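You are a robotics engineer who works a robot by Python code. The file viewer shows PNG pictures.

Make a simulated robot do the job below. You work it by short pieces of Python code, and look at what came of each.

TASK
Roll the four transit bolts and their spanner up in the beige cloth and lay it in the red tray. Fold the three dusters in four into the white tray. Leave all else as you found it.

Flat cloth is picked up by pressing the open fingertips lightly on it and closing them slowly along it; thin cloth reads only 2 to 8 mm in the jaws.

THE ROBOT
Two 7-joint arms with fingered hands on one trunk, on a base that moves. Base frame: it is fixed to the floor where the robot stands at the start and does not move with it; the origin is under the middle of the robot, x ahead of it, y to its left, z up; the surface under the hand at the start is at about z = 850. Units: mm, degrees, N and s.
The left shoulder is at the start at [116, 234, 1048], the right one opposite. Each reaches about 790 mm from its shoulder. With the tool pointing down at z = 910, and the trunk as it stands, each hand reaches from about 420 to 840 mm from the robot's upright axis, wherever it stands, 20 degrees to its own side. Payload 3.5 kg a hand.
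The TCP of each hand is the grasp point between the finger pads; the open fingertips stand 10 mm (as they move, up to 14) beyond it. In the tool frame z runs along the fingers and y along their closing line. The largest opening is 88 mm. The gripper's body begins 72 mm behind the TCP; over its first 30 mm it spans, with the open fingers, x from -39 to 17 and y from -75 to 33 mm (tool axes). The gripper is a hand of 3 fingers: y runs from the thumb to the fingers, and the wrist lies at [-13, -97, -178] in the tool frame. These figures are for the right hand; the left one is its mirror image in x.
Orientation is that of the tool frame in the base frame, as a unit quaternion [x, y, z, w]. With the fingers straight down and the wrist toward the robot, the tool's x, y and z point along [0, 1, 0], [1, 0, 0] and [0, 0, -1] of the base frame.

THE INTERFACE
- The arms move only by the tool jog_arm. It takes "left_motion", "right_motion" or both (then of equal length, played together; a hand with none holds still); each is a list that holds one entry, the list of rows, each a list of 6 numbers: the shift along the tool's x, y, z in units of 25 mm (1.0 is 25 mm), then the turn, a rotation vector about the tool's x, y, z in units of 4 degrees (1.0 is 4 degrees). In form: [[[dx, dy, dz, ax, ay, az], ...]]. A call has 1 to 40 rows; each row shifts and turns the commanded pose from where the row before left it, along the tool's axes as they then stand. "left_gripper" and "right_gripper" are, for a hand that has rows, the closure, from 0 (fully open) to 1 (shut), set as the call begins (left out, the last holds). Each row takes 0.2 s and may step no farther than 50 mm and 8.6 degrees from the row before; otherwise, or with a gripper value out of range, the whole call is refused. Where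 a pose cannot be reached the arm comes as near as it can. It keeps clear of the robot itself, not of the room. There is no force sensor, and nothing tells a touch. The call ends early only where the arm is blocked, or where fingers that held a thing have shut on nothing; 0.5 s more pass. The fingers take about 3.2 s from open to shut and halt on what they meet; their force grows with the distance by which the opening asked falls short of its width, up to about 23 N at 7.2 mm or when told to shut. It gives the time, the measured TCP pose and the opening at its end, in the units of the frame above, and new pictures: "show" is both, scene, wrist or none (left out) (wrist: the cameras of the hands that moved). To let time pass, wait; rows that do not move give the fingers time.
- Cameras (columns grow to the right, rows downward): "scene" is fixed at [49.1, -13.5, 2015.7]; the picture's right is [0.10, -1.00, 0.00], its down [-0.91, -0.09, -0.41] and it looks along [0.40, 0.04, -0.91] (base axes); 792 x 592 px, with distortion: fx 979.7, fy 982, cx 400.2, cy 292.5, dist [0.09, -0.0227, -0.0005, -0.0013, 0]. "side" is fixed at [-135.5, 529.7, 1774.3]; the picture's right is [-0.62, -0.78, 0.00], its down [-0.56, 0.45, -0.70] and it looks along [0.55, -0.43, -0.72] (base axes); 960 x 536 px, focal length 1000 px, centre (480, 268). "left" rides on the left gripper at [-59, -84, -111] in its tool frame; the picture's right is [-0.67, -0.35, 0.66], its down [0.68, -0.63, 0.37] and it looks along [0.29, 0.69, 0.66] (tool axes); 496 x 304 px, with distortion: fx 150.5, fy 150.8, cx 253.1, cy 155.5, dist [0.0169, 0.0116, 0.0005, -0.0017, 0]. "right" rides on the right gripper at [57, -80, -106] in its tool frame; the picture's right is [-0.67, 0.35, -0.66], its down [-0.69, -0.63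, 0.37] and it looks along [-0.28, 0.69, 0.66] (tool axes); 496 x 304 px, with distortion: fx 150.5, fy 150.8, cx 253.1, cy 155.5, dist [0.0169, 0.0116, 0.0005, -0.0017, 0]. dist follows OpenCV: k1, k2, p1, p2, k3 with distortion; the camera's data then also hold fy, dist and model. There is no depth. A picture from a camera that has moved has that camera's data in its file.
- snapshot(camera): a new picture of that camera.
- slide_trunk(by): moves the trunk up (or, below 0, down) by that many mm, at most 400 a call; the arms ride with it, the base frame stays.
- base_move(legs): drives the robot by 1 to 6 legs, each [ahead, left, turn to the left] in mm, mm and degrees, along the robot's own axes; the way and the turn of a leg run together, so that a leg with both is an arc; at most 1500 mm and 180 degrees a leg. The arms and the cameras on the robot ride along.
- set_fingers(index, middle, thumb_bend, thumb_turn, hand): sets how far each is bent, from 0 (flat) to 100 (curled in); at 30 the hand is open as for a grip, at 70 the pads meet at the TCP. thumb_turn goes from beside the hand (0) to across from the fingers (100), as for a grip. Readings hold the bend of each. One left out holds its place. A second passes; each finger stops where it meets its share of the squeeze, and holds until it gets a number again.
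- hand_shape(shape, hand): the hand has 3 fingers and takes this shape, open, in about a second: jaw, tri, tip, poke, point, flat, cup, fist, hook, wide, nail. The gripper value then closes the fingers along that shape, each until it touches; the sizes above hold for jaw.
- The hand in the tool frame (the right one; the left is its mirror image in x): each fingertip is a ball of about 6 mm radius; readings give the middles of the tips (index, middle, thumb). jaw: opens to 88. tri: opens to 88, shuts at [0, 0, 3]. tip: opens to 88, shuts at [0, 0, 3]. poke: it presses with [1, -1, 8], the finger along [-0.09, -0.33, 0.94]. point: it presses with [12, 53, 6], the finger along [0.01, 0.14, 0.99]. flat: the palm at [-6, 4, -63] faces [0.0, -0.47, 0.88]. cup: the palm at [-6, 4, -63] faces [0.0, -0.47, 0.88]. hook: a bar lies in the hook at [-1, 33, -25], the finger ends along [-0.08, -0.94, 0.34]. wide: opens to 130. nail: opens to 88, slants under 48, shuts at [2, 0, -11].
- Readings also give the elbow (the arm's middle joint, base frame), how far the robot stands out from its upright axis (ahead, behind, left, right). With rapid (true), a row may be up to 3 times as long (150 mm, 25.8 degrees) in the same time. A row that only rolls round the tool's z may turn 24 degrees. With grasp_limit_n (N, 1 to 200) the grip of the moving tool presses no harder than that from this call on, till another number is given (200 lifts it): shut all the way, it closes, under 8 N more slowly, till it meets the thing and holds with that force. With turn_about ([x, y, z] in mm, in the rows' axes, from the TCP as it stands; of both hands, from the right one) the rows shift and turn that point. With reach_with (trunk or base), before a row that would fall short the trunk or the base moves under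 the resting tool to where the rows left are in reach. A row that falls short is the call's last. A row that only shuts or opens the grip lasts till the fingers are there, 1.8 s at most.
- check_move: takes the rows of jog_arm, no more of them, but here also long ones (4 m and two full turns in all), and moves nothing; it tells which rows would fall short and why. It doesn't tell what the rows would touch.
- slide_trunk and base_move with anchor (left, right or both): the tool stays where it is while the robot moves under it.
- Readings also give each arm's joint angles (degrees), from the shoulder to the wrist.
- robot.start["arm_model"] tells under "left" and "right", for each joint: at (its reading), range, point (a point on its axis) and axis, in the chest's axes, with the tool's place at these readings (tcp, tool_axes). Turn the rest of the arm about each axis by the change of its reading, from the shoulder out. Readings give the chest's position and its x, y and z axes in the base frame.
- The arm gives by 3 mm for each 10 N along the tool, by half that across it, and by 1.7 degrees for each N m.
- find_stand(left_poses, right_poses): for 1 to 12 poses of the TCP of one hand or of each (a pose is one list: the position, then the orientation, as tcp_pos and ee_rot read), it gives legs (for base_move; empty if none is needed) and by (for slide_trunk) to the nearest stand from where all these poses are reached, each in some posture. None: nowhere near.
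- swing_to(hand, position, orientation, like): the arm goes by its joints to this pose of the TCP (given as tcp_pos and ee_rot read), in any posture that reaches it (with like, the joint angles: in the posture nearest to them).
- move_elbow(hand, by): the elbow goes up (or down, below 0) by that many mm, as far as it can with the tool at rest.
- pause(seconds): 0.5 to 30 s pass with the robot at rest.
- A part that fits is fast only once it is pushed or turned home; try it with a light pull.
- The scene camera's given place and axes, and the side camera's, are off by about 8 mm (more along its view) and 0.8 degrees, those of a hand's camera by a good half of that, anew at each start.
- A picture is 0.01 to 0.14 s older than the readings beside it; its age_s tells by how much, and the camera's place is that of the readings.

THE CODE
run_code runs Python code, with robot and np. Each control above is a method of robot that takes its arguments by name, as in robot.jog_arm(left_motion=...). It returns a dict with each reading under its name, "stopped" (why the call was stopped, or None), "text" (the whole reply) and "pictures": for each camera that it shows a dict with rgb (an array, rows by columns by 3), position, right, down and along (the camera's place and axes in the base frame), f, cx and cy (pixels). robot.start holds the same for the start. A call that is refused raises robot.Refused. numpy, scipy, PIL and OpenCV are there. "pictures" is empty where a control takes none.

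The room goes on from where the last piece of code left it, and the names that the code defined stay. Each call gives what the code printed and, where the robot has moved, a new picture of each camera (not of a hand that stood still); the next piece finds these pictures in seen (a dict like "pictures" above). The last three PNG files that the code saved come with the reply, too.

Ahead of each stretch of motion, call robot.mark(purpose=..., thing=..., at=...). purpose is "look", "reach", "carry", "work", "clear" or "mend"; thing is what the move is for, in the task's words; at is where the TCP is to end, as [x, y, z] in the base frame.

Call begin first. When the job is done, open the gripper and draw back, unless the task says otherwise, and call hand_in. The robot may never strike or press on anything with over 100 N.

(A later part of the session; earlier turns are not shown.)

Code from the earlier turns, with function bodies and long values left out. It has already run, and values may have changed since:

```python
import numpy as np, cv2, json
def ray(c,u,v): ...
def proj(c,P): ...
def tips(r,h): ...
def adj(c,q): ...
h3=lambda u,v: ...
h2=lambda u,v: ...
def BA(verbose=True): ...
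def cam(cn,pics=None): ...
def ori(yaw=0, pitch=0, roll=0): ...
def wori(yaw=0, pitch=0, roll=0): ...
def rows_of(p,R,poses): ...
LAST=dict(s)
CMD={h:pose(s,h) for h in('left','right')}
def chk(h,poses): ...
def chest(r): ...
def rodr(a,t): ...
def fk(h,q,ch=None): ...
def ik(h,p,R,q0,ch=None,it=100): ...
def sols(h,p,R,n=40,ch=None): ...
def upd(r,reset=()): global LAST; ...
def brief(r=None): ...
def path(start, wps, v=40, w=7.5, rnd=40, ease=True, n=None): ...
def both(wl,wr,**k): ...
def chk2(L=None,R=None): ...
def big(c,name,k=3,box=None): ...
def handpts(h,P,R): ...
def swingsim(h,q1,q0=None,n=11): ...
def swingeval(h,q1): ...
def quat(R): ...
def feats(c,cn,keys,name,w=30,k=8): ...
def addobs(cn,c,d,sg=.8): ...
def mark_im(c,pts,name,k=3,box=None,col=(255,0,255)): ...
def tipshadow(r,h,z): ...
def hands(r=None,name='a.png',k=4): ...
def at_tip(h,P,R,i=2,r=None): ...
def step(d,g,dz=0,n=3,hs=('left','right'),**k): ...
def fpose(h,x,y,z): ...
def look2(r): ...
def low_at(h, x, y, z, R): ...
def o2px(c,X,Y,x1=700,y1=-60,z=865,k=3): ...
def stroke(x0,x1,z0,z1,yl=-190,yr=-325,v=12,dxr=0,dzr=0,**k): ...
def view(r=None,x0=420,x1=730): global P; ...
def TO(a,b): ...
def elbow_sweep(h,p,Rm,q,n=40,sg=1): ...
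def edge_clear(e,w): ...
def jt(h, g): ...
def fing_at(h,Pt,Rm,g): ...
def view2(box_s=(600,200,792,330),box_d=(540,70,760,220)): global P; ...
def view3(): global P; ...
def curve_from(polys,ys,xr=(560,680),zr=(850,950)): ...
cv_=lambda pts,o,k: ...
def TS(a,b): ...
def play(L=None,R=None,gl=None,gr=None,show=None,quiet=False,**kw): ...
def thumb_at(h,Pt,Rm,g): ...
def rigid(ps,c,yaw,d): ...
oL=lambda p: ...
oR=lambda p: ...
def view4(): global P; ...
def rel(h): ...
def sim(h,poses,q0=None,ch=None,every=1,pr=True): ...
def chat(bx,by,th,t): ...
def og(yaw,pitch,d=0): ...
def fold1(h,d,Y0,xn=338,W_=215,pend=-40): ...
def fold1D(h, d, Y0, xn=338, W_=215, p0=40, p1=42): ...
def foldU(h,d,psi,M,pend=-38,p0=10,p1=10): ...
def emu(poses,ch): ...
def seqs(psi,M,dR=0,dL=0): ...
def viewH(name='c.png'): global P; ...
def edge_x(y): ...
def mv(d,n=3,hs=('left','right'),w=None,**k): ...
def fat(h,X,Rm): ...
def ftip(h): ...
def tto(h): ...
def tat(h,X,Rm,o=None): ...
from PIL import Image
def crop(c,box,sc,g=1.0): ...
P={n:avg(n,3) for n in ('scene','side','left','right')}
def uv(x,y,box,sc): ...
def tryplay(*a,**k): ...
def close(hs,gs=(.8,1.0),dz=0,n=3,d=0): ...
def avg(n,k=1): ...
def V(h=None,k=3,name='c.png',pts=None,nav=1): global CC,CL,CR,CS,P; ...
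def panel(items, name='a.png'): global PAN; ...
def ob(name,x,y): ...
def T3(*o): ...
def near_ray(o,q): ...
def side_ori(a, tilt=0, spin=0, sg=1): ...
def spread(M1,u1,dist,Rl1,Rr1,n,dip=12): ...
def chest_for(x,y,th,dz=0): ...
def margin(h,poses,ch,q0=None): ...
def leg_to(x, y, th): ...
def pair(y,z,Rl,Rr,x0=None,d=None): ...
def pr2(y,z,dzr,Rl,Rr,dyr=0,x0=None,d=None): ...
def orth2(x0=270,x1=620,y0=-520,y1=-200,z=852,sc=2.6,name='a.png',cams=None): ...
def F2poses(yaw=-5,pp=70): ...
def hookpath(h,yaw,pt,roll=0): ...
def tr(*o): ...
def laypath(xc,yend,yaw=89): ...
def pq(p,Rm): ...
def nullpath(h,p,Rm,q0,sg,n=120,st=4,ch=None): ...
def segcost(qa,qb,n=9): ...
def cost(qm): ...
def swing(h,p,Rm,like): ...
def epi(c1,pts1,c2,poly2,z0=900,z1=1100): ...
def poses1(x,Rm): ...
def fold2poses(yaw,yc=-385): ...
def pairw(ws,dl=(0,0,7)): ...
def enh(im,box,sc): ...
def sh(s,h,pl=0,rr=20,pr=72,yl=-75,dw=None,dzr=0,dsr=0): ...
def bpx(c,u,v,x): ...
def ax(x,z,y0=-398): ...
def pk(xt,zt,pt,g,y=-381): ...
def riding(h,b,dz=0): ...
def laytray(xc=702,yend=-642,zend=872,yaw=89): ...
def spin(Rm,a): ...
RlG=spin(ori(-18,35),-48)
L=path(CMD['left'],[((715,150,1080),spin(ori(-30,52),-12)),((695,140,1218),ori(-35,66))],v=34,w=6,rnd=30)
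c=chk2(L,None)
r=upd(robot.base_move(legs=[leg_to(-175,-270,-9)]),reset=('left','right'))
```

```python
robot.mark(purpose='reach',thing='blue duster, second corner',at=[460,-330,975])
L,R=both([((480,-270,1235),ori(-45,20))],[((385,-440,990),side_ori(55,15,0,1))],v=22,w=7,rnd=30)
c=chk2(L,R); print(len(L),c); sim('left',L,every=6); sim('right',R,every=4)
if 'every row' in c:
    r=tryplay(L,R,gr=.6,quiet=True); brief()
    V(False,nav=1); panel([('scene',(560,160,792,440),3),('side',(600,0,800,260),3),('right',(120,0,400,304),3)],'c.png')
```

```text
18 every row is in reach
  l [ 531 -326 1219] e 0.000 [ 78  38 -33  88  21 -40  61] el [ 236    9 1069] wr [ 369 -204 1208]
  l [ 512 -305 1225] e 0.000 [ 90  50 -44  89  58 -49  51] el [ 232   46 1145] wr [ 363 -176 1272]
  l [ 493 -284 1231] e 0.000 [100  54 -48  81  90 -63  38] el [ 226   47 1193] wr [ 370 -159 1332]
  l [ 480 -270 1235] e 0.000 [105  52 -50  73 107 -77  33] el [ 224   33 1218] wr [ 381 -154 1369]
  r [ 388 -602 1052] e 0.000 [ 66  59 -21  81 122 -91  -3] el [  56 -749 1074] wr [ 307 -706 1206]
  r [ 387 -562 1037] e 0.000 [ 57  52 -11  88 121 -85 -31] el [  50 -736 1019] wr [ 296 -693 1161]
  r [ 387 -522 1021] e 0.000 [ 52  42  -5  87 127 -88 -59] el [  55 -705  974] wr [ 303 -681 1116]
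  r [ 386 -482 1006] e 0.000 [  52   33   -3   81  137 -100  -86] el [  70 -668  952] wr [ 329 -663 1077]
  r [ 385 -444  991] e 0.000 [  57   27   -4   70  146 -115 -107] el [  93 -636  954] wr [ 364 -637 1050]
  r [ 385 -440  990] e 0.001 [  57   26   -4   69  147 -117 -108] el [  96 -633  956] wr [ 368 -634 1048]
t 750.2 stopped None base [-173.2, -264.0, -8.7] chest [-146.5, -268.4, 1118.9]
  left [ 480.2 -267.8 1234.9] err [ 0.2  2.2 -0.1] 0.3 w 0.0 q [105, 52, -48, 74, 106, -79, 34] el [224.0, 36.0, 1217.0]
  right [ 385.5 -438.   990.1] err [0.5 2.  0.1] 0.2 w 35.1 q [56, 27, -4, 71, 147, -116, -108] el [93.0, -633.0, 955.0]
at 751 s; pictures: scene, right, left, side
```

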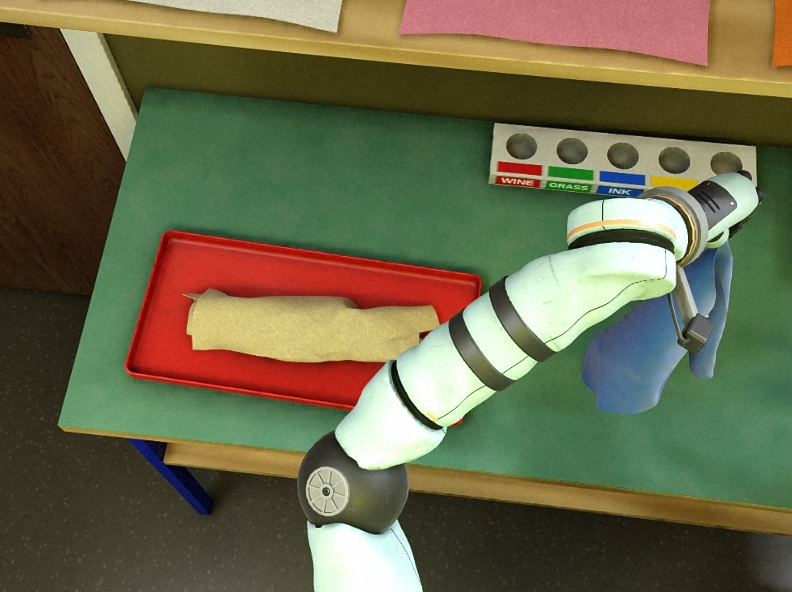

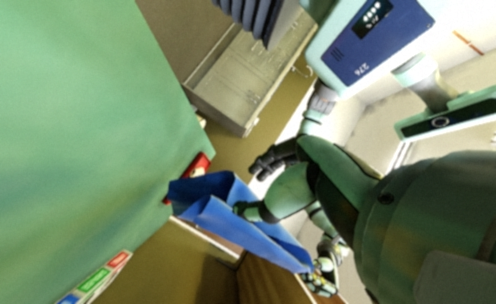

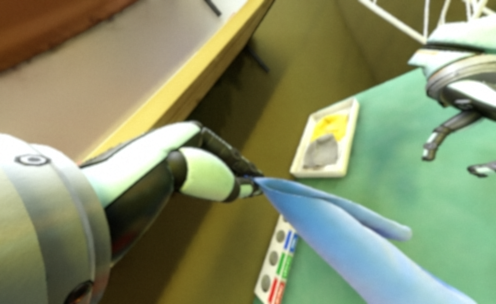

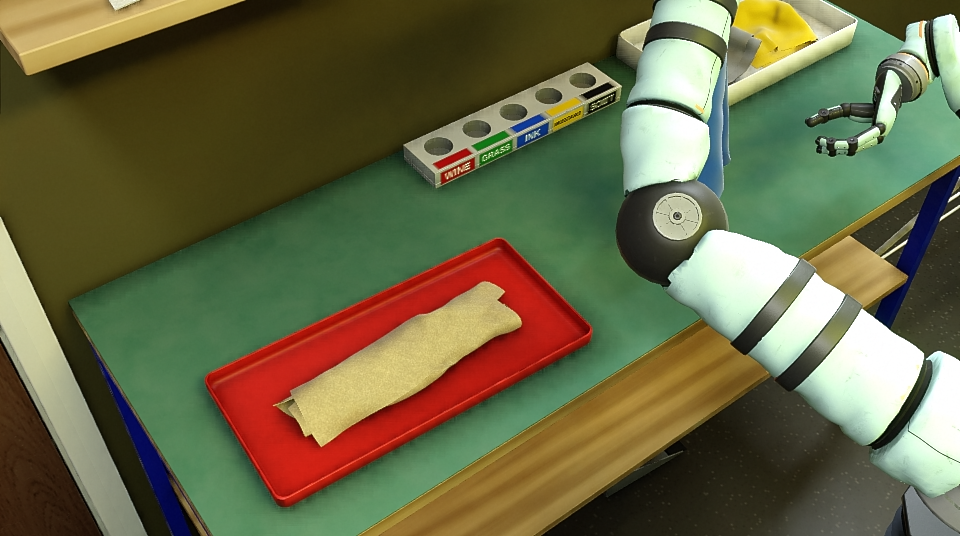

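```python
V(False,nav=1); t0=LAST['time_s']
def rot_crop(n,box,sc,ang):
    im=Image.fromarray(enh(np.asarray(P[n]['rgb']),box,sc)); return im
Image.fromarray(enh(np.asarray(P['right']['rgb']),(150,150,340,300),7)).save('a.png')
panel([('scene',(570,220,750,430),4),('left',(250,150,496,304),4)],'c.png')
```

```text
at 752 s; pictures: a.png, c.png
```

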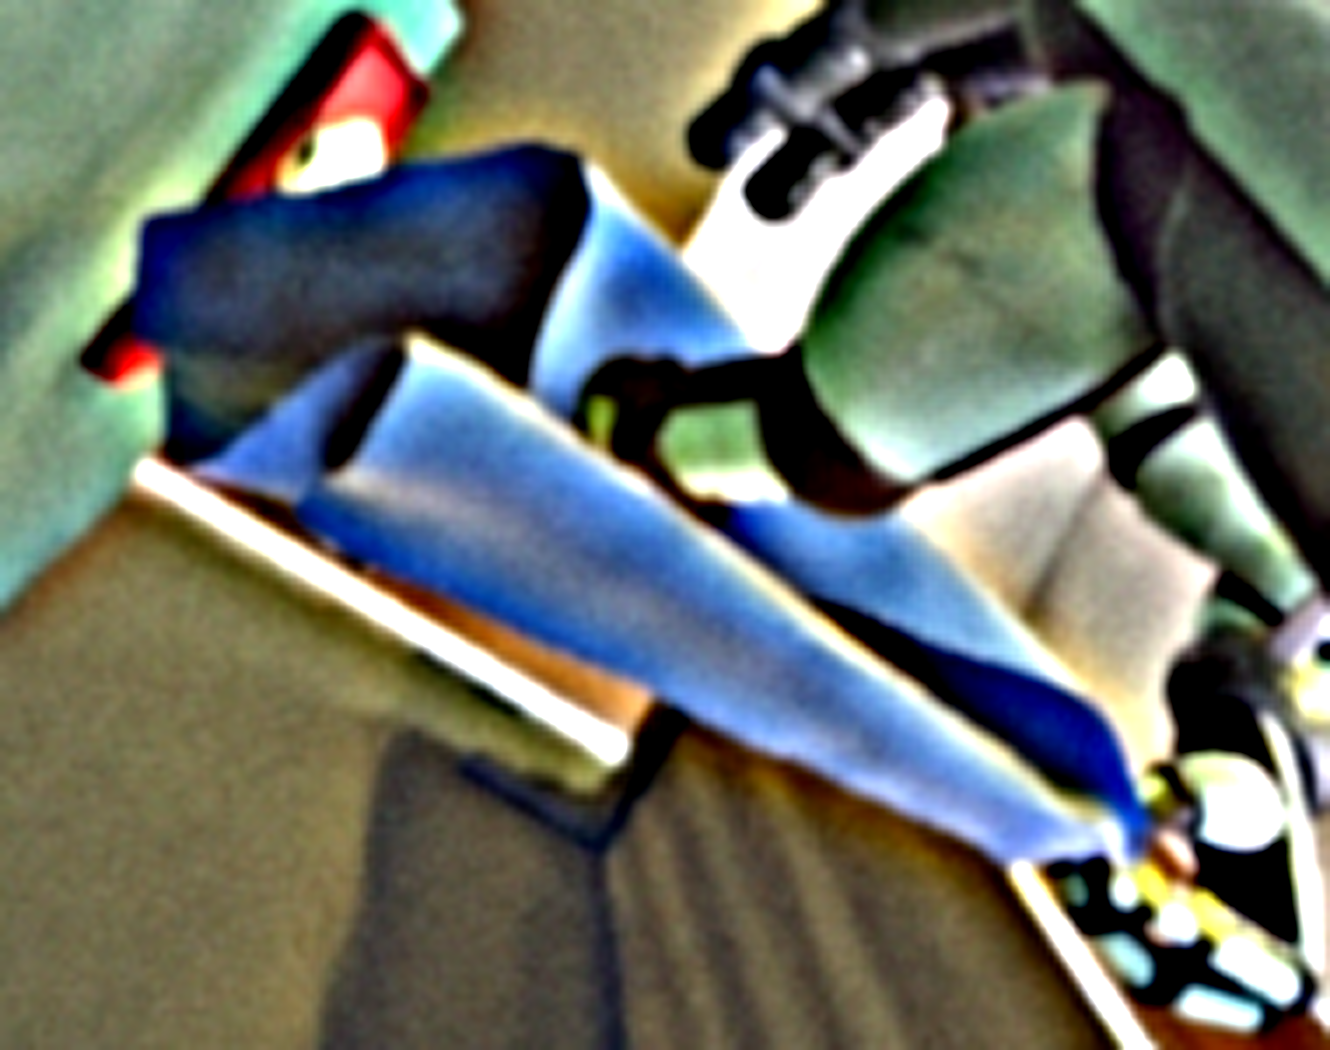

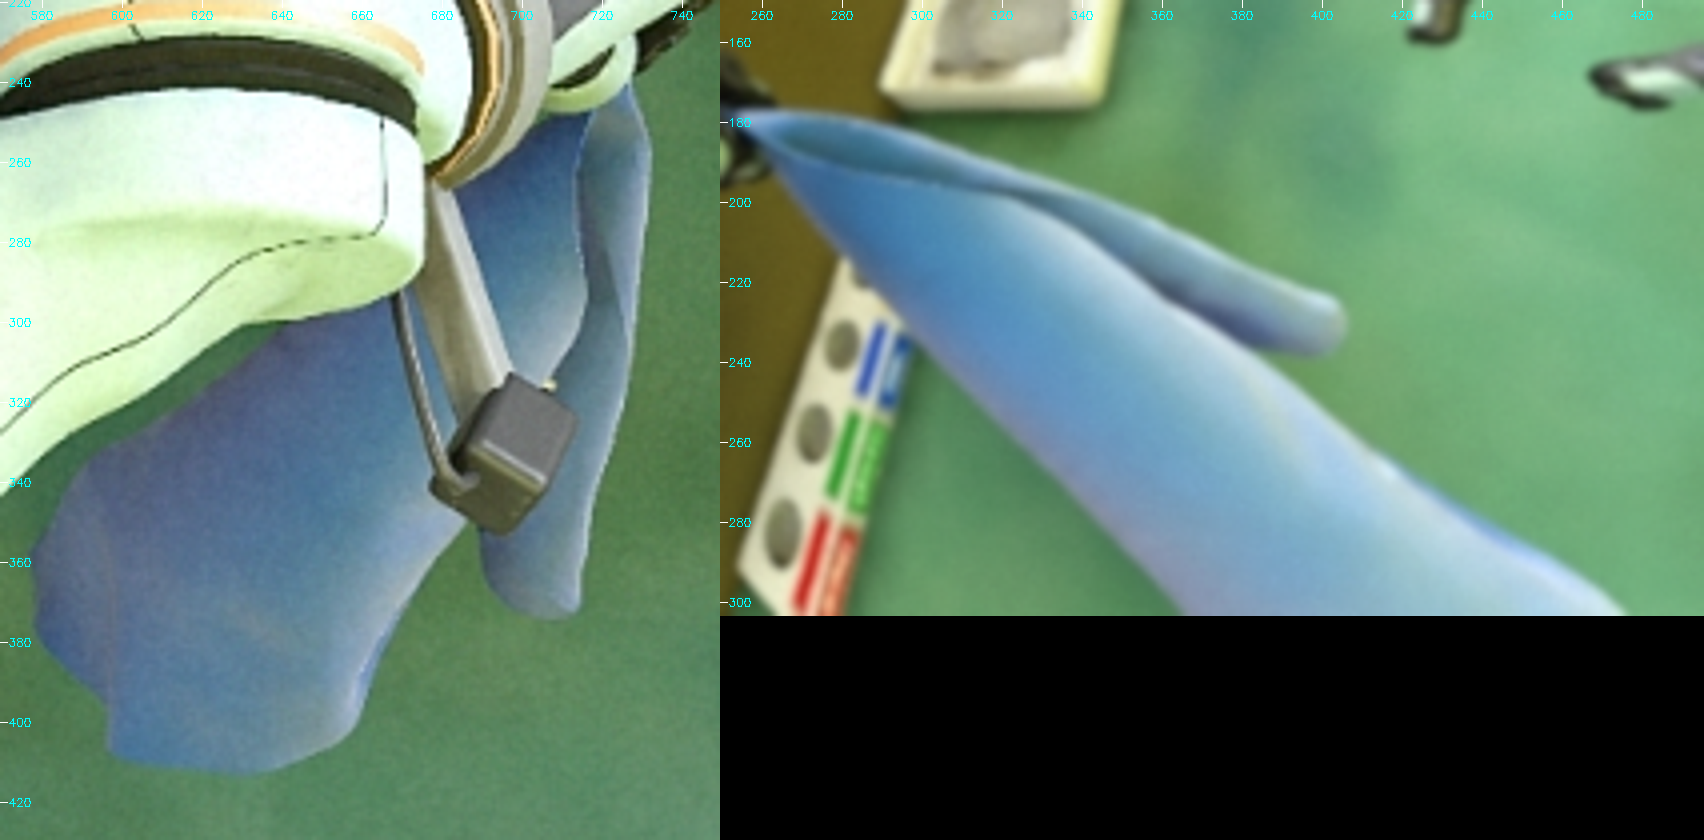

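```python
V(False,nav=6)
im=np.asarray(P['right']['rgb']).astype(np.float32)
box=(155,155,335,295); sc=8
g=cv2.resize(im[box[1]:box[3],box[0]:box[2]],None,fx=sc,fy=sc,interpolation=cv2.INTER_CUBIC)
g=np.clip(255*(np.clip(g,0,255)/255)**.6,0,255).astype(np.uint8).copy()
for u in range(160,335,10): cv2.line(g,(int((u-box[0]+.5)*sc),0),(int((u-box[0]+.5)*sc),8),(255,255,0),1); cv2.putText(g,str(u),(int((u-box[0]+.5)*sc)-12,22),0,.4,(255,255,0),1)
for v in range(160,295,10): cv2.line(g,(0,int((v-box[1]+.5)*sc)),(8,int((v-box[1]+.5)*sc)),(255,255,0),1); cv2.putText(g,str(v),(10,int((v-box[1]+.5)*sc)+4),0,.4,(255,255,0),1)
Image.fromarray(g).save('a.png')
panel([('scene',(570,220,750,430),4),('side',(690,40,750,210),5)],'c.png')
print(CR['position'],CL['position'])
```

```text
[ 381.8 -595.2  957.7] [ 356.4 -229.2 1306.9]
at 752 s; pictures: a.png, c.png
```

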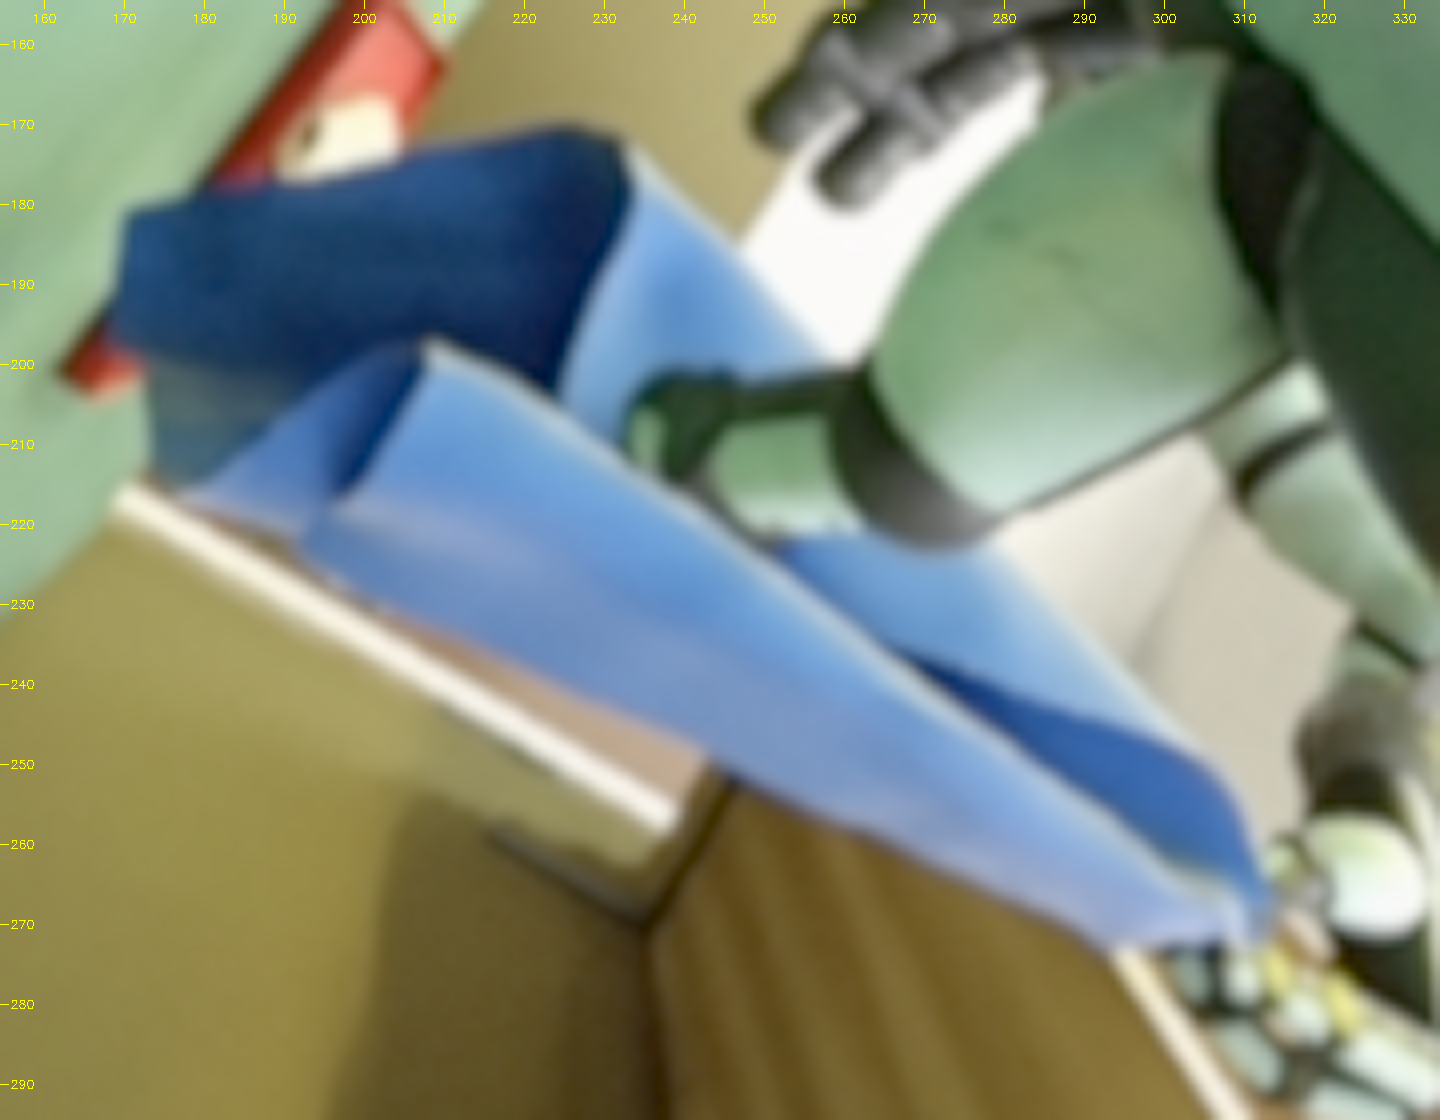

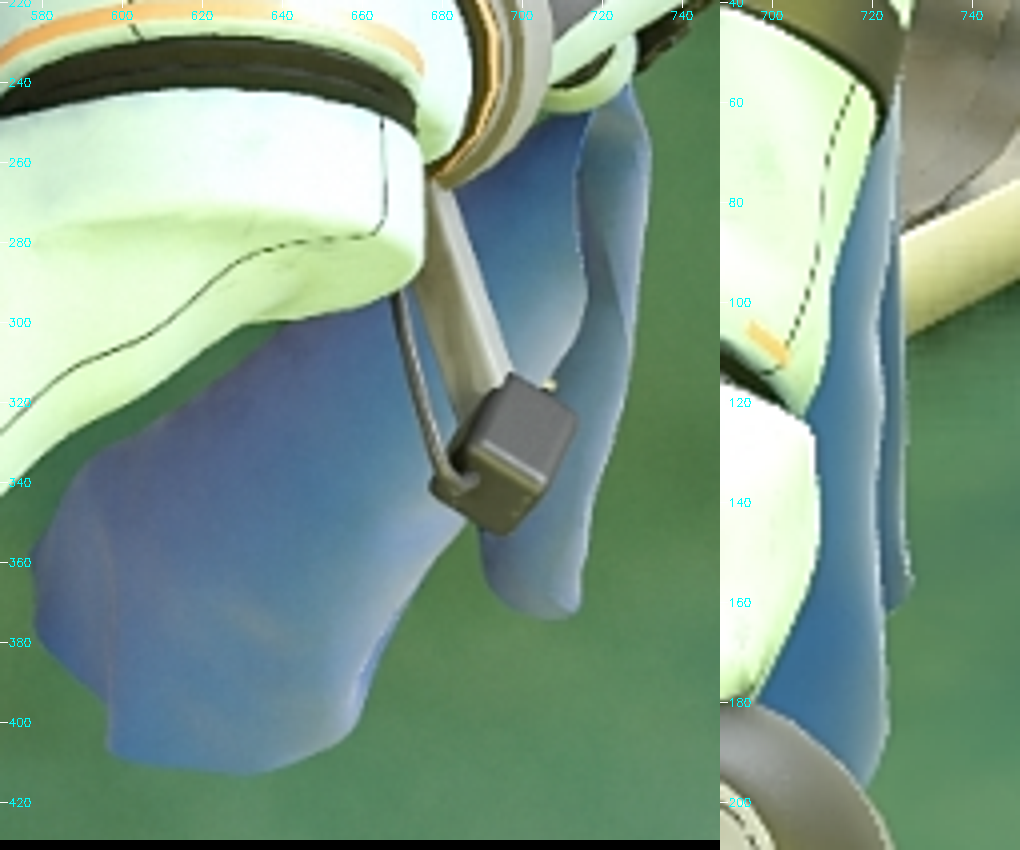

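```python
pin=tips(LAST,'left').mean(0); print(pin)
tr(('right',208,198),('scene',705,374),('left',406,231))
tr(('right',228,171),('scene',635,412))
tr(('right',170,181),('scene',578,370))
def along(c,u,v,ds):
    p,r=ray(c,u,v); r=r/np.linalg.norm(r)
    for d in ds:
        X=p+r*d; print('  ',d,X.round(),'from pin',round(np.linalg.norm(X-pin)),'scene',proj(CC,X)[0].round(),'left',proj(CL,X)[0].round(),'side',proj(CS,X)[0].round())
for u,v in[(192,222),(197,217),(178,217),(224,203),(233,176)]:
    print((u,v)); along(CR,u,v,range(260,400,20))
```

```text
[ 479.7 -265.9 1231.1]
[ 441.9 -331.4  962.2] [0.7 1.3 1.6]
[ 388.7 -250.7  966.4] [0.4 0.4]
[ 475.4 -205.7  866. ] [6.5 6.5]
(192, 222)
   260 [ 476. -353.  962.] from pin 283 scene [724. 347.] left [379. 214.] side [717. 140.]
   280 [ 484. -334.  962.] from pin 277 scene [707. 340.] left [374. 224.] side [703. 143.]
   300 [ 491. -316.  963.] from pin 273 scene [691. 332.] left [368. 233.] side [689. 146.]
   320 [ 498. -297.  963.] from pin 271 scene [674. 325.] left [363. 242.] side [675. 148.]
   340 [ 505. -279.  963.] from pin 269 scene [658. 318.] left [357. 252.] side [660. 151.]
   360 [ 513. -260.  964.] from pin 269 scene [641. 310.] left [351. 262.] side [646. 153.]
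   380 [ 520. -241.  964.] from pin 271 scene [625. 303.] left [346. 272.] side [632. 156.]
(197, 217)
   260 [ 468. -350.  964.] from pin 280 scene [723. 353.] left [385. 216.] side [720. 143.]
   280 [ 475. -331.  965.] from pin 274 scene [705. 346.] left [379. 226.] side [706. 146.]
   300 [ 481. -312.  965.] from pin 270 scene [688. 339.] left [374. 236.] side [693. 149.]
   320 [ 488. -293.  966.] from pin 267 scene [672. 332.] left [369. 246.] side [679. 152.]
   340 [ 495. -275.  966.] from pin 266 scene [655. 325.] left [363. 257.] side [665. 155.]
   360 [ 501. -256.  966.] from pin 266 scene [638. 318.] left [358. 267.] side [650. 157.]
   380 [ 508. -237.  967.] from pin 267 scene [622. 311.] left [352. 278.] side [636. 160.]
(178, 217)
   260 [ 479. -355.  941.] from pin 303 scene [720. 351.] left [382. 218.] side [713. 151.]
   280 [ 487. -336.  940.] from pin 299 scene [703. 344.] left [377. 227.] side [699. 155.]
   300 [ 494. -318.  939.] from pin 297 scene [687. 337.] left [372. 236.] side [685. 158.]
   320 [ 502. -299.  938.] from pin 296 scene [670. 330.] left [367. 245.] side [671. 161.]
   340 [ 509. -281.  936.] from pin 297 scene [654. 323.] left [362. 255.] side [657. 165.]
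   360 [ 517. -262.  935.] from pin 298 scene [638. 317.] left [357. 264.] side [643. 168.]
   380 [ 524. -244.  934.] from pin 301 scene [622. 310.] left [352. 274.] side [628. 172.]
(224, 203)
   260 [ 432. -342.  988.] from pin 259 scene [723. 376.] left [409. 220.] side [740. 145.]
   280 [ 436. -322.  990.] from pin 252 scene [705. 370.] left [405. 232.] side [728. 148.]
   300 [ 440. -303.  992.] from pin 245 scene [688. 364.] left [402. 245.] side [715. 151.]
   320 [ 444. -284.  994.] from pin 240 scene [670. 359.] left [398. 259.] side [702. 154.]
   340 [ 448. -264.  997.] from pin 236 scene [653. 353.] left [394. 273.] side [689. 157.]
   360 [ 452. -245.  999.] from pin 235 scene [635. 348.] left [389. 289.] side [676. 161.]
   380 [ 456. -225. 1001.] from pin 235 scene [618. 342.] left [385. 306.] side [663. 164.]
(233, 176)
   260 [ 389. -336.  976.] from pin 280 scene [716. 416.] left [467. 238.] side [762. 171.]
   280 [ 390. -316.  977.] from pin 274 scene [698. 414.] left [470. 256.] side [751. 177.]
   300 [ 390. -296.  979.] from pin 270 scene [680. 411.] left [474. 276.] side [740. 182.]
   320 [ 391. -276.  980.] from pin 267 scene [661. 409.] left [480. 298.] side [729. 188.]
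   340 [ 391. -256.  981.] from pin 265 scene [643. 406.] left [487. 324.] side [718. 193.]
   360 [ 392. -236.  983.] from pin 265 scene [625. 404.] left [495. 355.] side [706. 199.]
   380 [ 392. -216.  984.] from pin 266 scene [607. 402.] left [507. 393.] side [694. 205.]
at 752 s; pictures: none, as the robot has not moved
```

```python
RrA=side_ori(118,12,0,-1)
for hl in(-108,-100):
    L,R=both([((425,-262,1235),ori(hl,18))],[((405,-450,1000),ori(85,72)),((425,-425,985),RrA)],v=22,w=7.5,rnd=30)
    c=chk2(L,R); print(hl,len(L),c)
    if 'every row' in c: break
sim('left',L,every=8); sim('right',R,every=4);
```

```text
-108 25 every row is in reach
  l [ 479 -270 1235] e 0.001 [104  51 -47  72 107 -78  31] el [ 226   32 1213] wr [ 383 -151 1369]
  l [ 460 -267 1235] e 0.000 [102  48 -40  63 127 -88   7] el [ 232   21 1202] wr [ 414 -124 1371]
  l [ 442 -264 1235] e 0.000 [ 106   42  -36   46  146 -108   -8] el [ 236  -15 1211] wr [ 451 -116 1373]
  l [ 425 -262 1235] e 0.012 [ 118   30  -28   11  160 -140  -15] el [ 219  -88 1259] wr [ 479 -125 1373]
  r [ 386 -440  990] e 0.000 [  58   27   -5   67  149 -117 -106] el [  98 -633  960] wr [ 372 -635 1045]
  r [ 393 -444  994] e 0.000 [  62   25   -3   53  159 -121  -84] el [ 114 -618  974] wr [ 397 -645 1019]
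  r [ 400 -447  997] e 0.000 [  64   20    4   43  161 -122  -62] el [ 123 -600  976] wr [ 406 -650  987]
  r [ 406 -448  999] e 0.000 [  61   21    1   44  161 -108  -45] el [ 115 -603  965] wr [ 399 -648  965]
  r [ 413 -440  994] e 0.000 [ 62  28 -16  48 160 -91 -25] el [ 110 -629  976] wr [ 397 -642  981]
  r [ 420 -432  989] e 0.000 [ 66  32 -28  47 160 -86   0] el [ 120 -638 1001] wr [ 407 -634  999]
  r [ 425 -425  985] e 0.001 [ 72  31 -35  40 160 -91  22] el [ 135 -627 1024] wr [ 422 -626 1010]
at 752 s; pictures: scene, side
```

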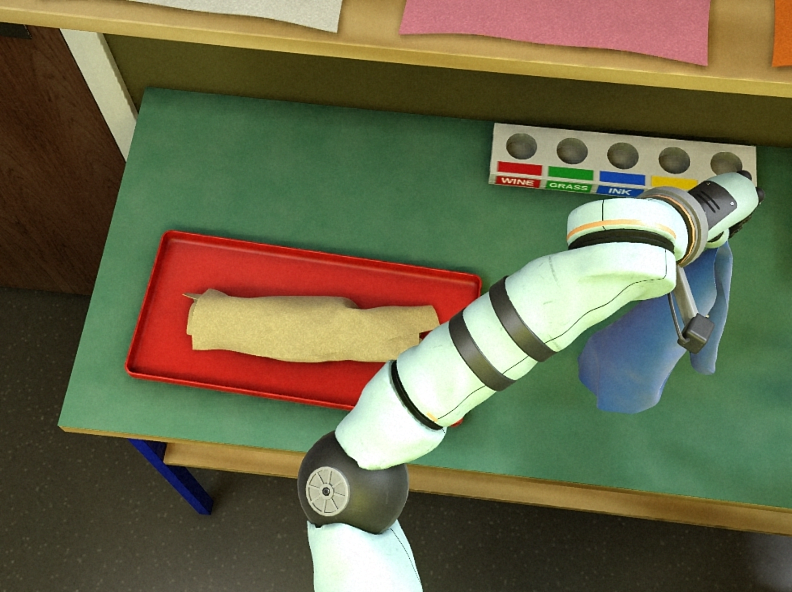

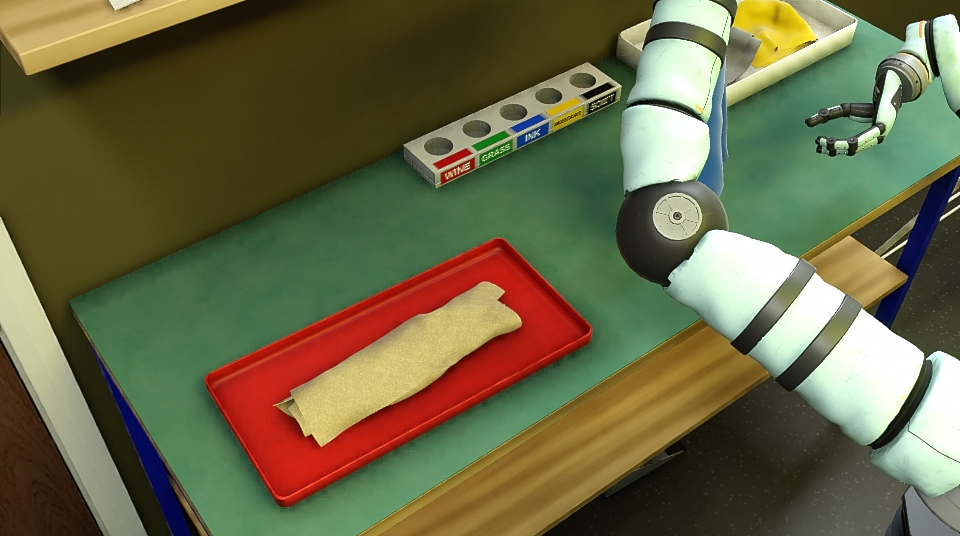

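```python
L,R=both([((385,-262,1235),ori(-108,20))],[((385,-450,1000),ori(85,68)),((390,-425,985),RrA)],v=22,w=7.5,rnd=30)
c=chk2(L,R); print(len(L),c); sim('left',L,every=12); sim('right',R,every=12)
if 'every row' in c:
    r=tryplay(L,R,gr=.6,quiet=True); brief()
    V(False,nav=1)
```

```text
24 every row is in reach
  l [ 478 -270 1235] e 0.001 [104  52 -47  73 107 -78  31] el [ 226   33 1213] wr [ 382 -151 1369]
  l [ 427 -266 1235] e 0.000 [100  49 -36  64 137 -94   1] el [ 232   26 1195] wr [ 413 -114 1369]
  l [ 385 -262 1235] e 0.001 [ 102   38  -25   50  160 -127   -3] el [ 241  -22 1192] wr [ 444 -121 1369]
  r [ 385 -440  990] e 0.000 [  58   27   -5   67  149 -116 -106] el [  97 -634  959] wr [ 371 -635 1046]
  r [ 386 -447  998] e 0.000 [ 56  26  -7  57 160 -98 -41] el [  92 -630  950] wr [ 377 -649  980]
  r [ 390 -425  985] e 0.000 [ 65  39 -38  59 160 -80  24] el [ 103 -670 1006] wr [ 387 -626 1010]
t 757.5 stopped None base [-173.2, -264.0, -8.7] chest [-146.3, -268.6, 1118.8]
  left [ 385.2 -260.7 1234.5] err [ 0.2  1.3 -0.5] 0.3 w 0.0 q [101, 39, -25, 52, 160, -126, -2] el [241.0, -16.0, 1191.0]
  right [ 390.3 -423.3  985.4] err [0.3 1.7 0.4] 0.2 w 35.1 q [59, 31, -18, 61, 144, -90, 35] el [99.0, -644.0, 972.0]
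at 758 s; pictures: scene, right, left, side
```

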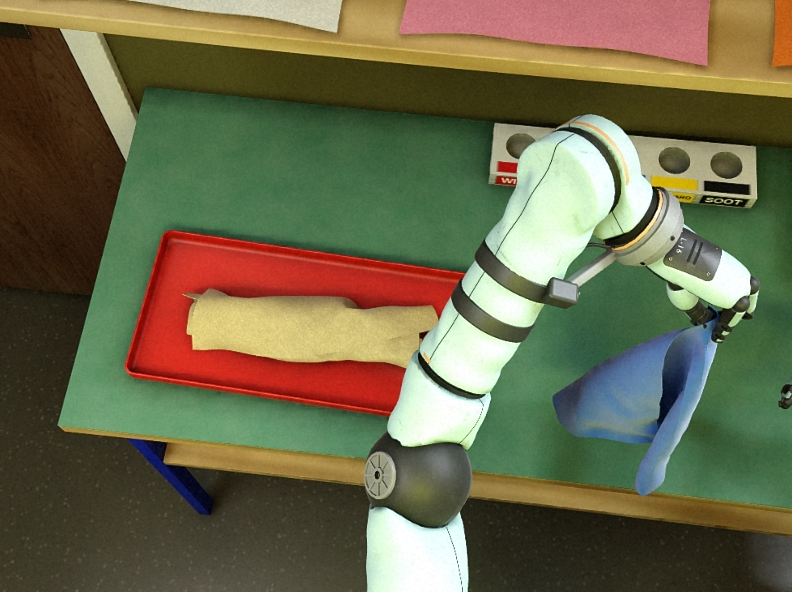

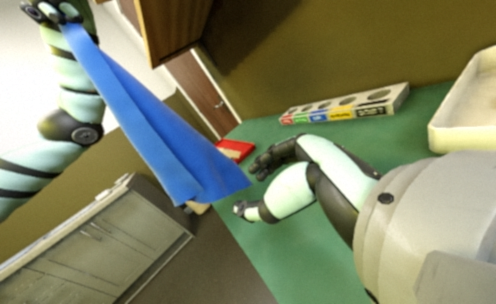

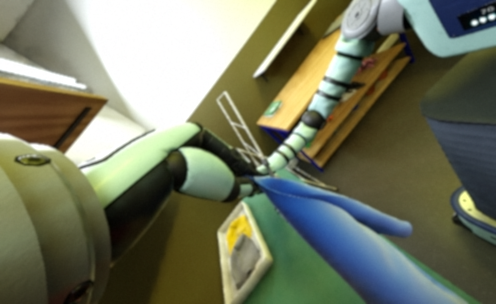

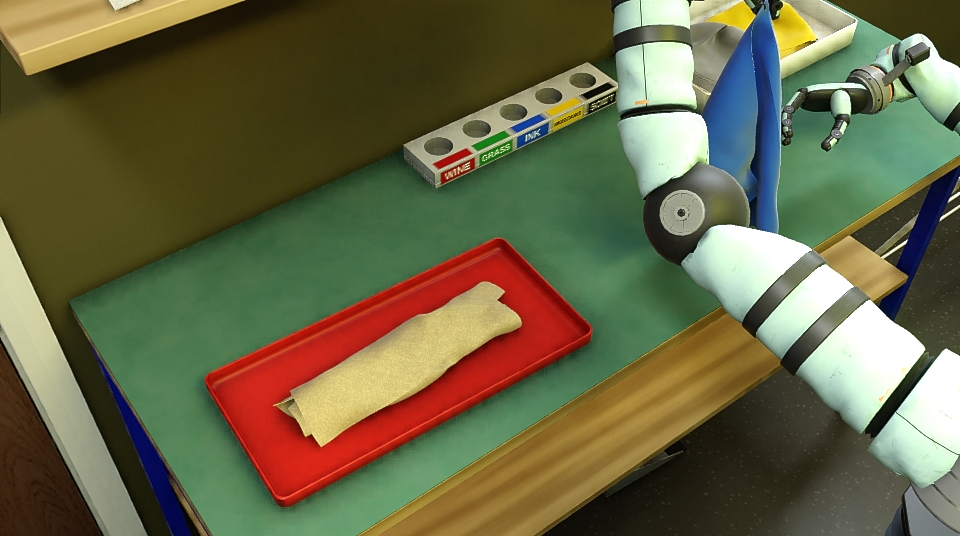

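```python
V(False,nav=1); V(False,nav=4)
def gam(n,box,sc,gm=.7,step=10):
    im=np.asarray(P[n]['rgb']).astype(np.float32)
    g=cv2.resize(im[box[1]:box[3],box[0]:box[2]],None,fx=sc,fy=sc,interpolation=cv2.INTER_CUBIC)
    b=cv2.GaussianBlur(g,(0,0),sc*3); g=g+(g-b)*1.0
    g=np.clip(255*(np.clip(g,0,255)/255)**gm,0,255).astype(np.uint8).copy()
    for u in range(int(np.ceil(box[0]/step))*step,box[2],step): x=int((u-box[0]+.5)*sc); cv2.line(g,(x,0),(x,8),(255,255,0),1); cv2.putText(g,str(u),(x-12,22),0,.4,(255,255,0),1)
    for v in range(int(np.ceil(box[1]/step))*step,box[3],step): y=int((v-box[1]+.5)*sc); cv2.line(g,(0,y),(8,y),(255,255,0),1); cv2.putText(g,str(v),(10,y+4),0,.4,(255,255,0),1)
    return g
def hs(ims,name):
    H=max(i.shape[0] for i in ims); Image.fromarray(np.hstack([np.pad(i,((0,H-i.shape[0]),(0,0),(0,0))) for i in ims])).save(name)
hs([gam('right',(55,10,265,225),5,.9),gam('scene',(600,300,740,505),5)],'a.png')
hs([gam('left',(250,160,470,304),5,.9),gam('side',(700,0,800,240),4,.8,20)],'c.png')
```

```text
at 758 s; pictures: a.png, c.png
```

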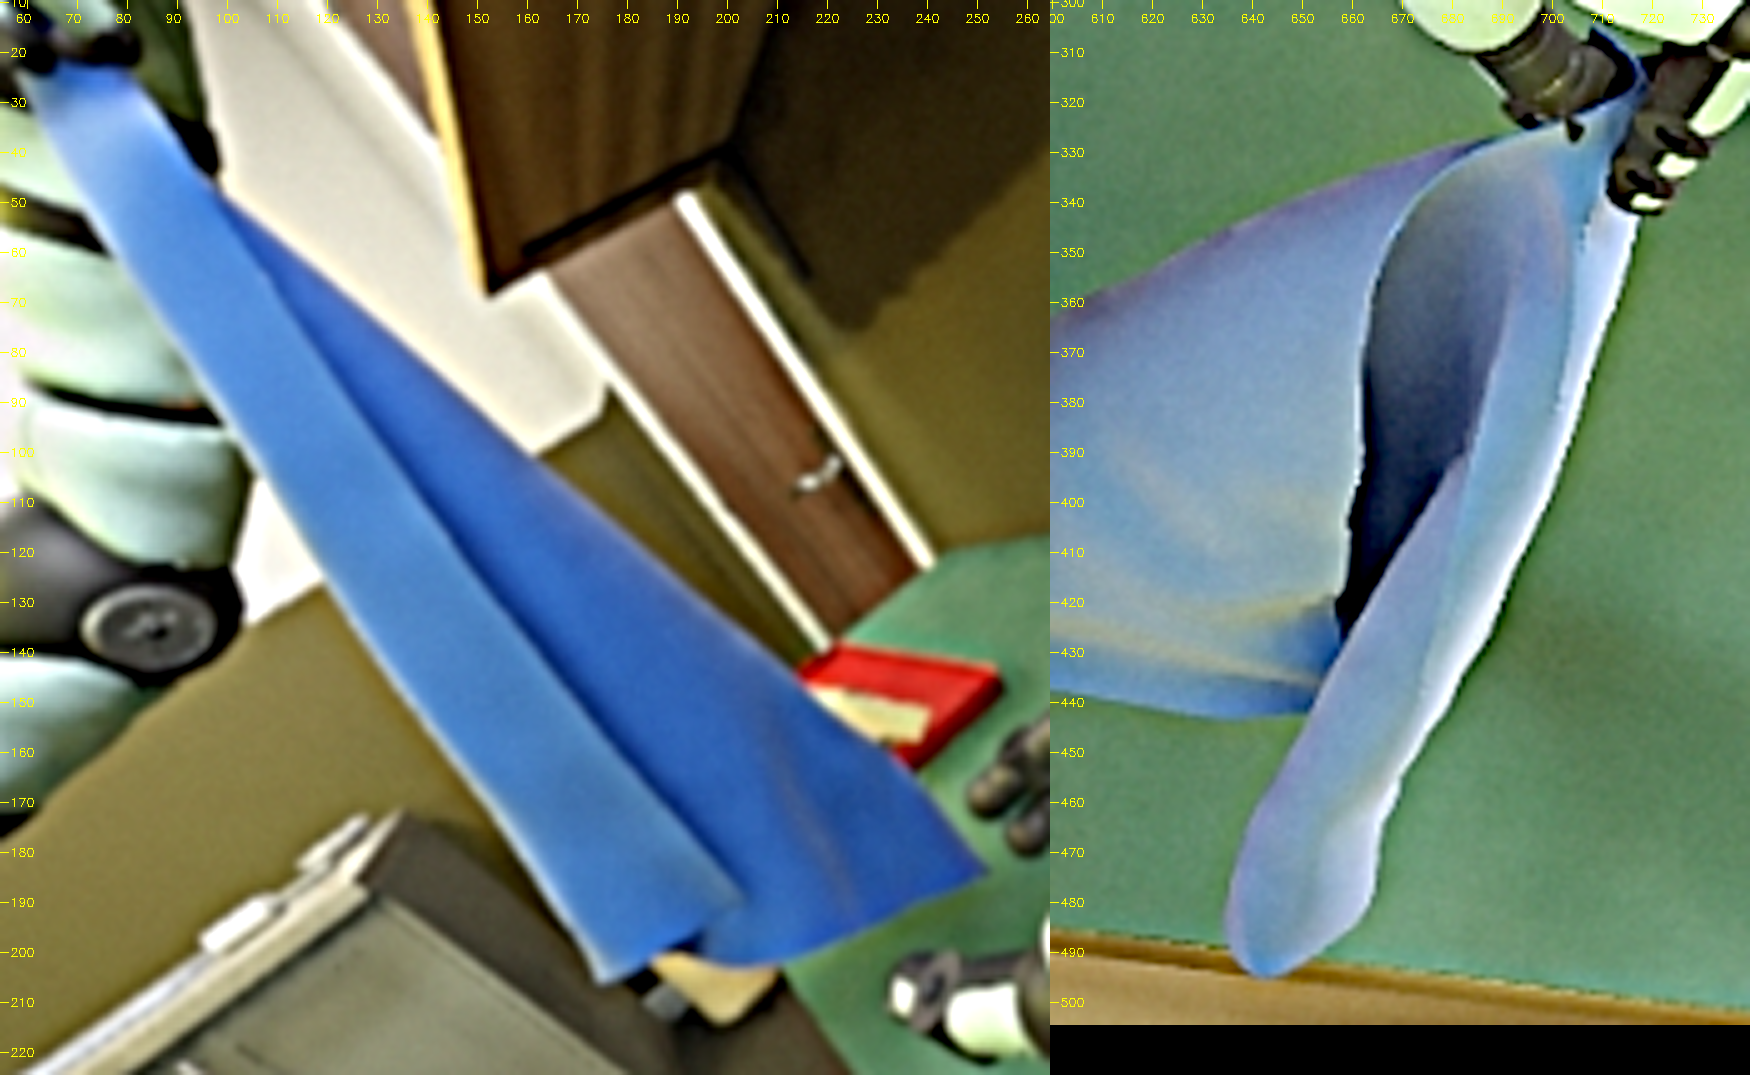

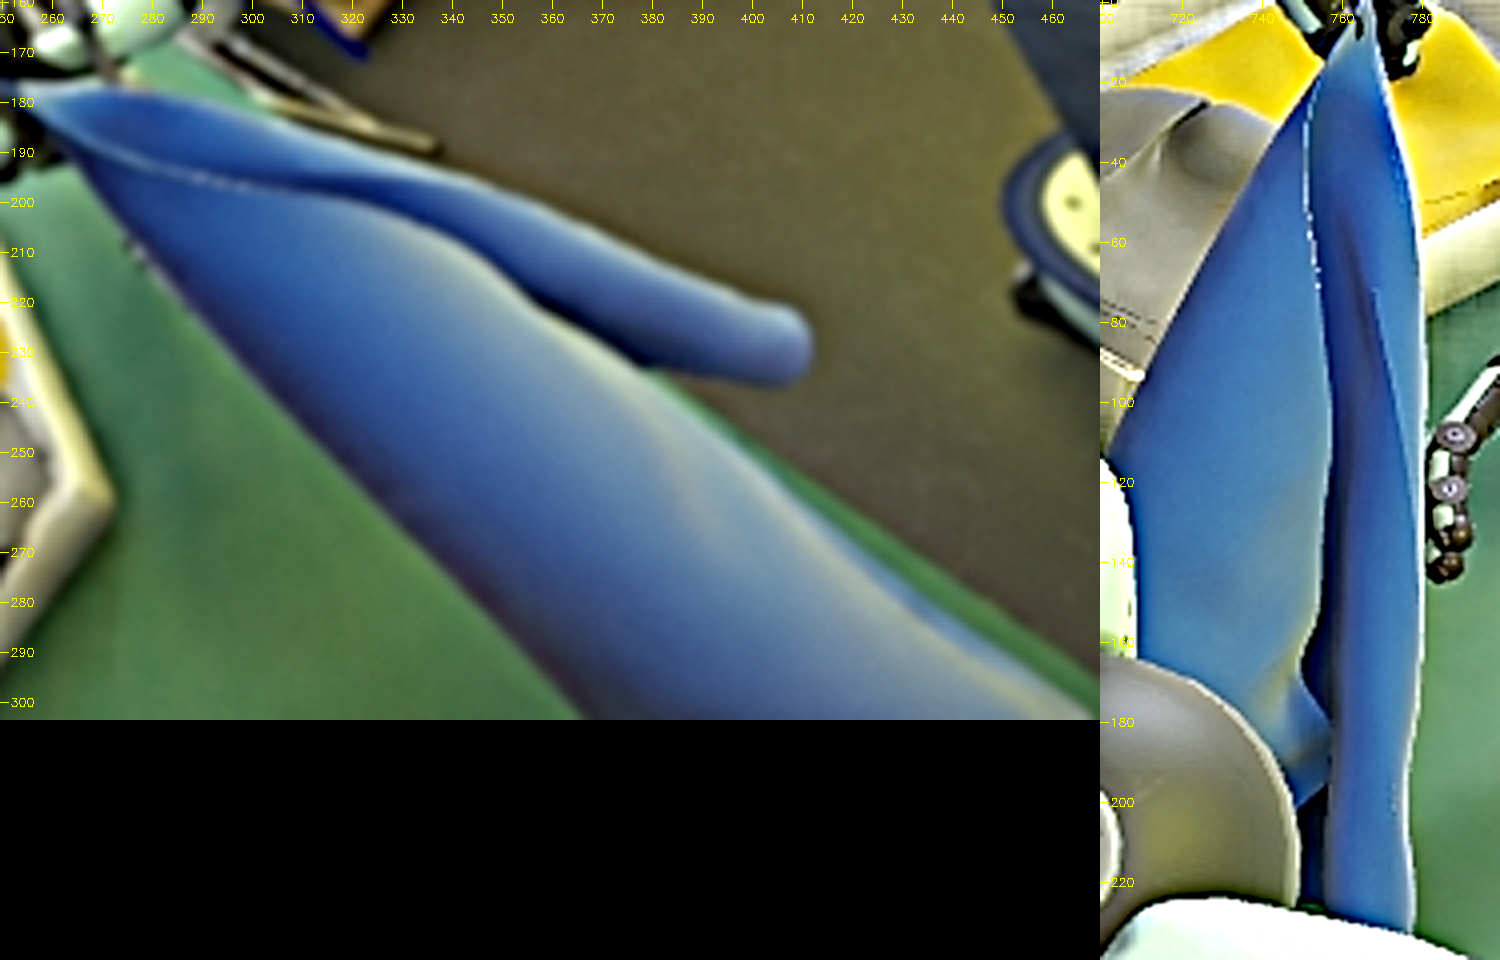

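```python
pin=tips(LAST,'left').mean(0); print(pin)
tr(('right',175,206),('scene',643,495),('left',412,229))
print('corner'); along(CR,203,189,range(250,320,10))
print('hem mid'); along(CR,192,197,range(250,320,10))
print('inner hem'); along(CR,205,202,range(280,400,20))
print('tail'); along(CR,252,184,range(330,430,20))
print('edge'); along(CR,170,151,range(250,320,10))
print(CR['position'])
```

```text
[ 386.5 -259.5 1230.9]
[ 299.3 -255.4  965.4] [2.5 2.6 4.3]
corner
   250 [ 352. -322.  980.] from pin 260 scene [706. 447.] left [346. 221.] side [779. 188.]
   260 [ 352. -313.  977.] from pin 262 scene [697. 448.] left [352. 224.] side [773. 194.]
   270 [ 352. -304.  973.] from pin 264 scene [687. 448.] left [358. 228.] side [768. 200.]
   280 [ 351. -295.  969.] from pin 266 scene [677. 448.] left [364. 233.] side [762. 205.]
   290 [ 351. -285.  965.] from pin 269 scene [668. 449.] left [370. 237.] side [757. 211.]
   300 [ 351. -276.  962.] from pin 272 scene [658. 449.] left [377. 242.] side [751. 217.]
   310 [ 350. -267.  958.] from pin 275 scene [649. 450.] left [384. 247.] side [746. 222.]
hem mid
   250 [ 334. -323.  983.] from pin 261 scene [708. 464.] left [351. 213.] side [791. 195.]
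   260 [ 333. -313.  980.] from pin 263 scene [698. 465.] left [357. 216.] side [786. 200.]
   270 [ 332. -304.  976.] from pin 264 scene [689. 466.] left [363. 219.] side [781. 206.]
   280 [ 331. -295.  972.] from pin 267 scene [679. 467.] left [370. 223.] side [776. 212.]
   290 [ 330. -286.  969.] from pin 270 scene [669. 468.] left [376. 227.] side [771. 218.]
   300 [ 329. -276.  965.] from pin 273 scene [660. 469.] left [384. 231.] side [766. 224.]
   310 [ 328. -267.  961.] from pin 276 scene [650. 469.] left [391. 235.] side [761. 230.]
inner hem
   280 [ 339. -303.  953.] from pin 285 scene [681. 464.] left [367. 228.] side [771. 218.]
   300 [ 338. -285.  944.] from pin 292 scene [662. 466.] left [380. 236.] side [761. 230.]
   320 [ 336. -267.  935.] from pin 300 scene [644. 467.] left [395. 245.] side [751. 242.]
   340 [ 335. -249.  927.] from pin 309 scene [626. 469.] left [412. 256.] side [741. 254.]
   360 [ 333. -231.  918.] from pin 319 scene [608. 471.] left [432. 268.] side [730. 267.]
   380 [ 332. -213.  909.] from pin 330 scene [591. 472.] left [455. 283.] side [720. 279.]
tail
   330 [ 427. -285.  896.] from pin 338 scene [650. 401.] left [364. 282.] side [701. 220.]
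   350 [ 431. -268.  885.] from pin 349 scene [634. 399.] left [375. 296.] side [688. 230.]
   370 [ 435. -252.  874.] from pin 360 scene [618. 398.] left [387. 310.] side [676. 239.]
   390 [ 439. -236.  863.] from pin 372 scene [603. 396.] left [401. 327.] side [664. 249.]
   410 [ 443. -219.  852.] from pin 385 scene [588. 394.] left [417. 347.] side [652. 259.]
edge
   250 [ 357. -305. 1051.] from pin 187 scene [709. 423.] left [333. 213.] side [779. 146.]
   260 [ 357. -295. 1051.] from pin 186 scene [699. 422.] left [338. 217.] side [773. 150.]
   270 [ 357. -285. 1050.] from pin 185 scene [688. 422.] left [344. 221.] side [767. 154.]
   280 [ 357. -275. 1049.] from pin 185 scene [678. 421.] left [350. 225.] side [761. 158.]
   290 [ 357. -265. 1048.] from pin 186 scene [668. 421.] left [357. 230.] side [756. 162.]
   300 [ 357. -255. 1047.] from pin 186 scene [658. 420.] left [364. 235.] side [750. 166.]
   310 [ 357. -245. 1046.] from pin 188 scene [648. 420.] left [372. 241.] side [744. 170.]
[ 360.2 -554.  1074.4]
at 758 s; pictures: none, as the robot has not moved
```

```python
CR0=dict(CR); P0=dict(P)
RrA=side_ori(132,10,0,-1)
R=path(CMD['right'],[((395,-350,983),RrA),((378,-318,982),RrA)],v=20,w=6,rnd=20)
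c=chk2(None,R+[((338,-286,981),RrA)]); print(c)
if 'every row' in c:
    r=tryplay(None,R,gr=.6,quiet=True); brief(); print(tips(r,'right'))
    V(False,nav=3)
    hs([gam('right',(120,60,320,260),5,.9),gam('scene',(600,370,760,505),5)],'a.png')
```

```text
every row is in reach
t 759.7 stopped None base [-173.2, -264.0, -8.7] chest [-146.1, -268.0, 1119.2]
  left [ 385.5 -260.2 1234.3] err [ 0.5  1.8 -0.7] 0.2 w 0.0 q [101, 39, -25, 52, 160, -126, -2] el [240.0, -16.0, 1191.0]
  right [ 378.3 -316.2  981.9] err [ 0.3  1.8 -0.1] 0.2 w 35.1 q [68, 15, -16, 48, 141, -102, 36] el [137.0, -556.0, 982.0]
[[ 392.4 -297.   985.9]
 [ 395.3 -298.5  972.2]
 [ 359.6 -330.1  981.1]]
at 760 s; pictures: scene, right, side, a.png
```

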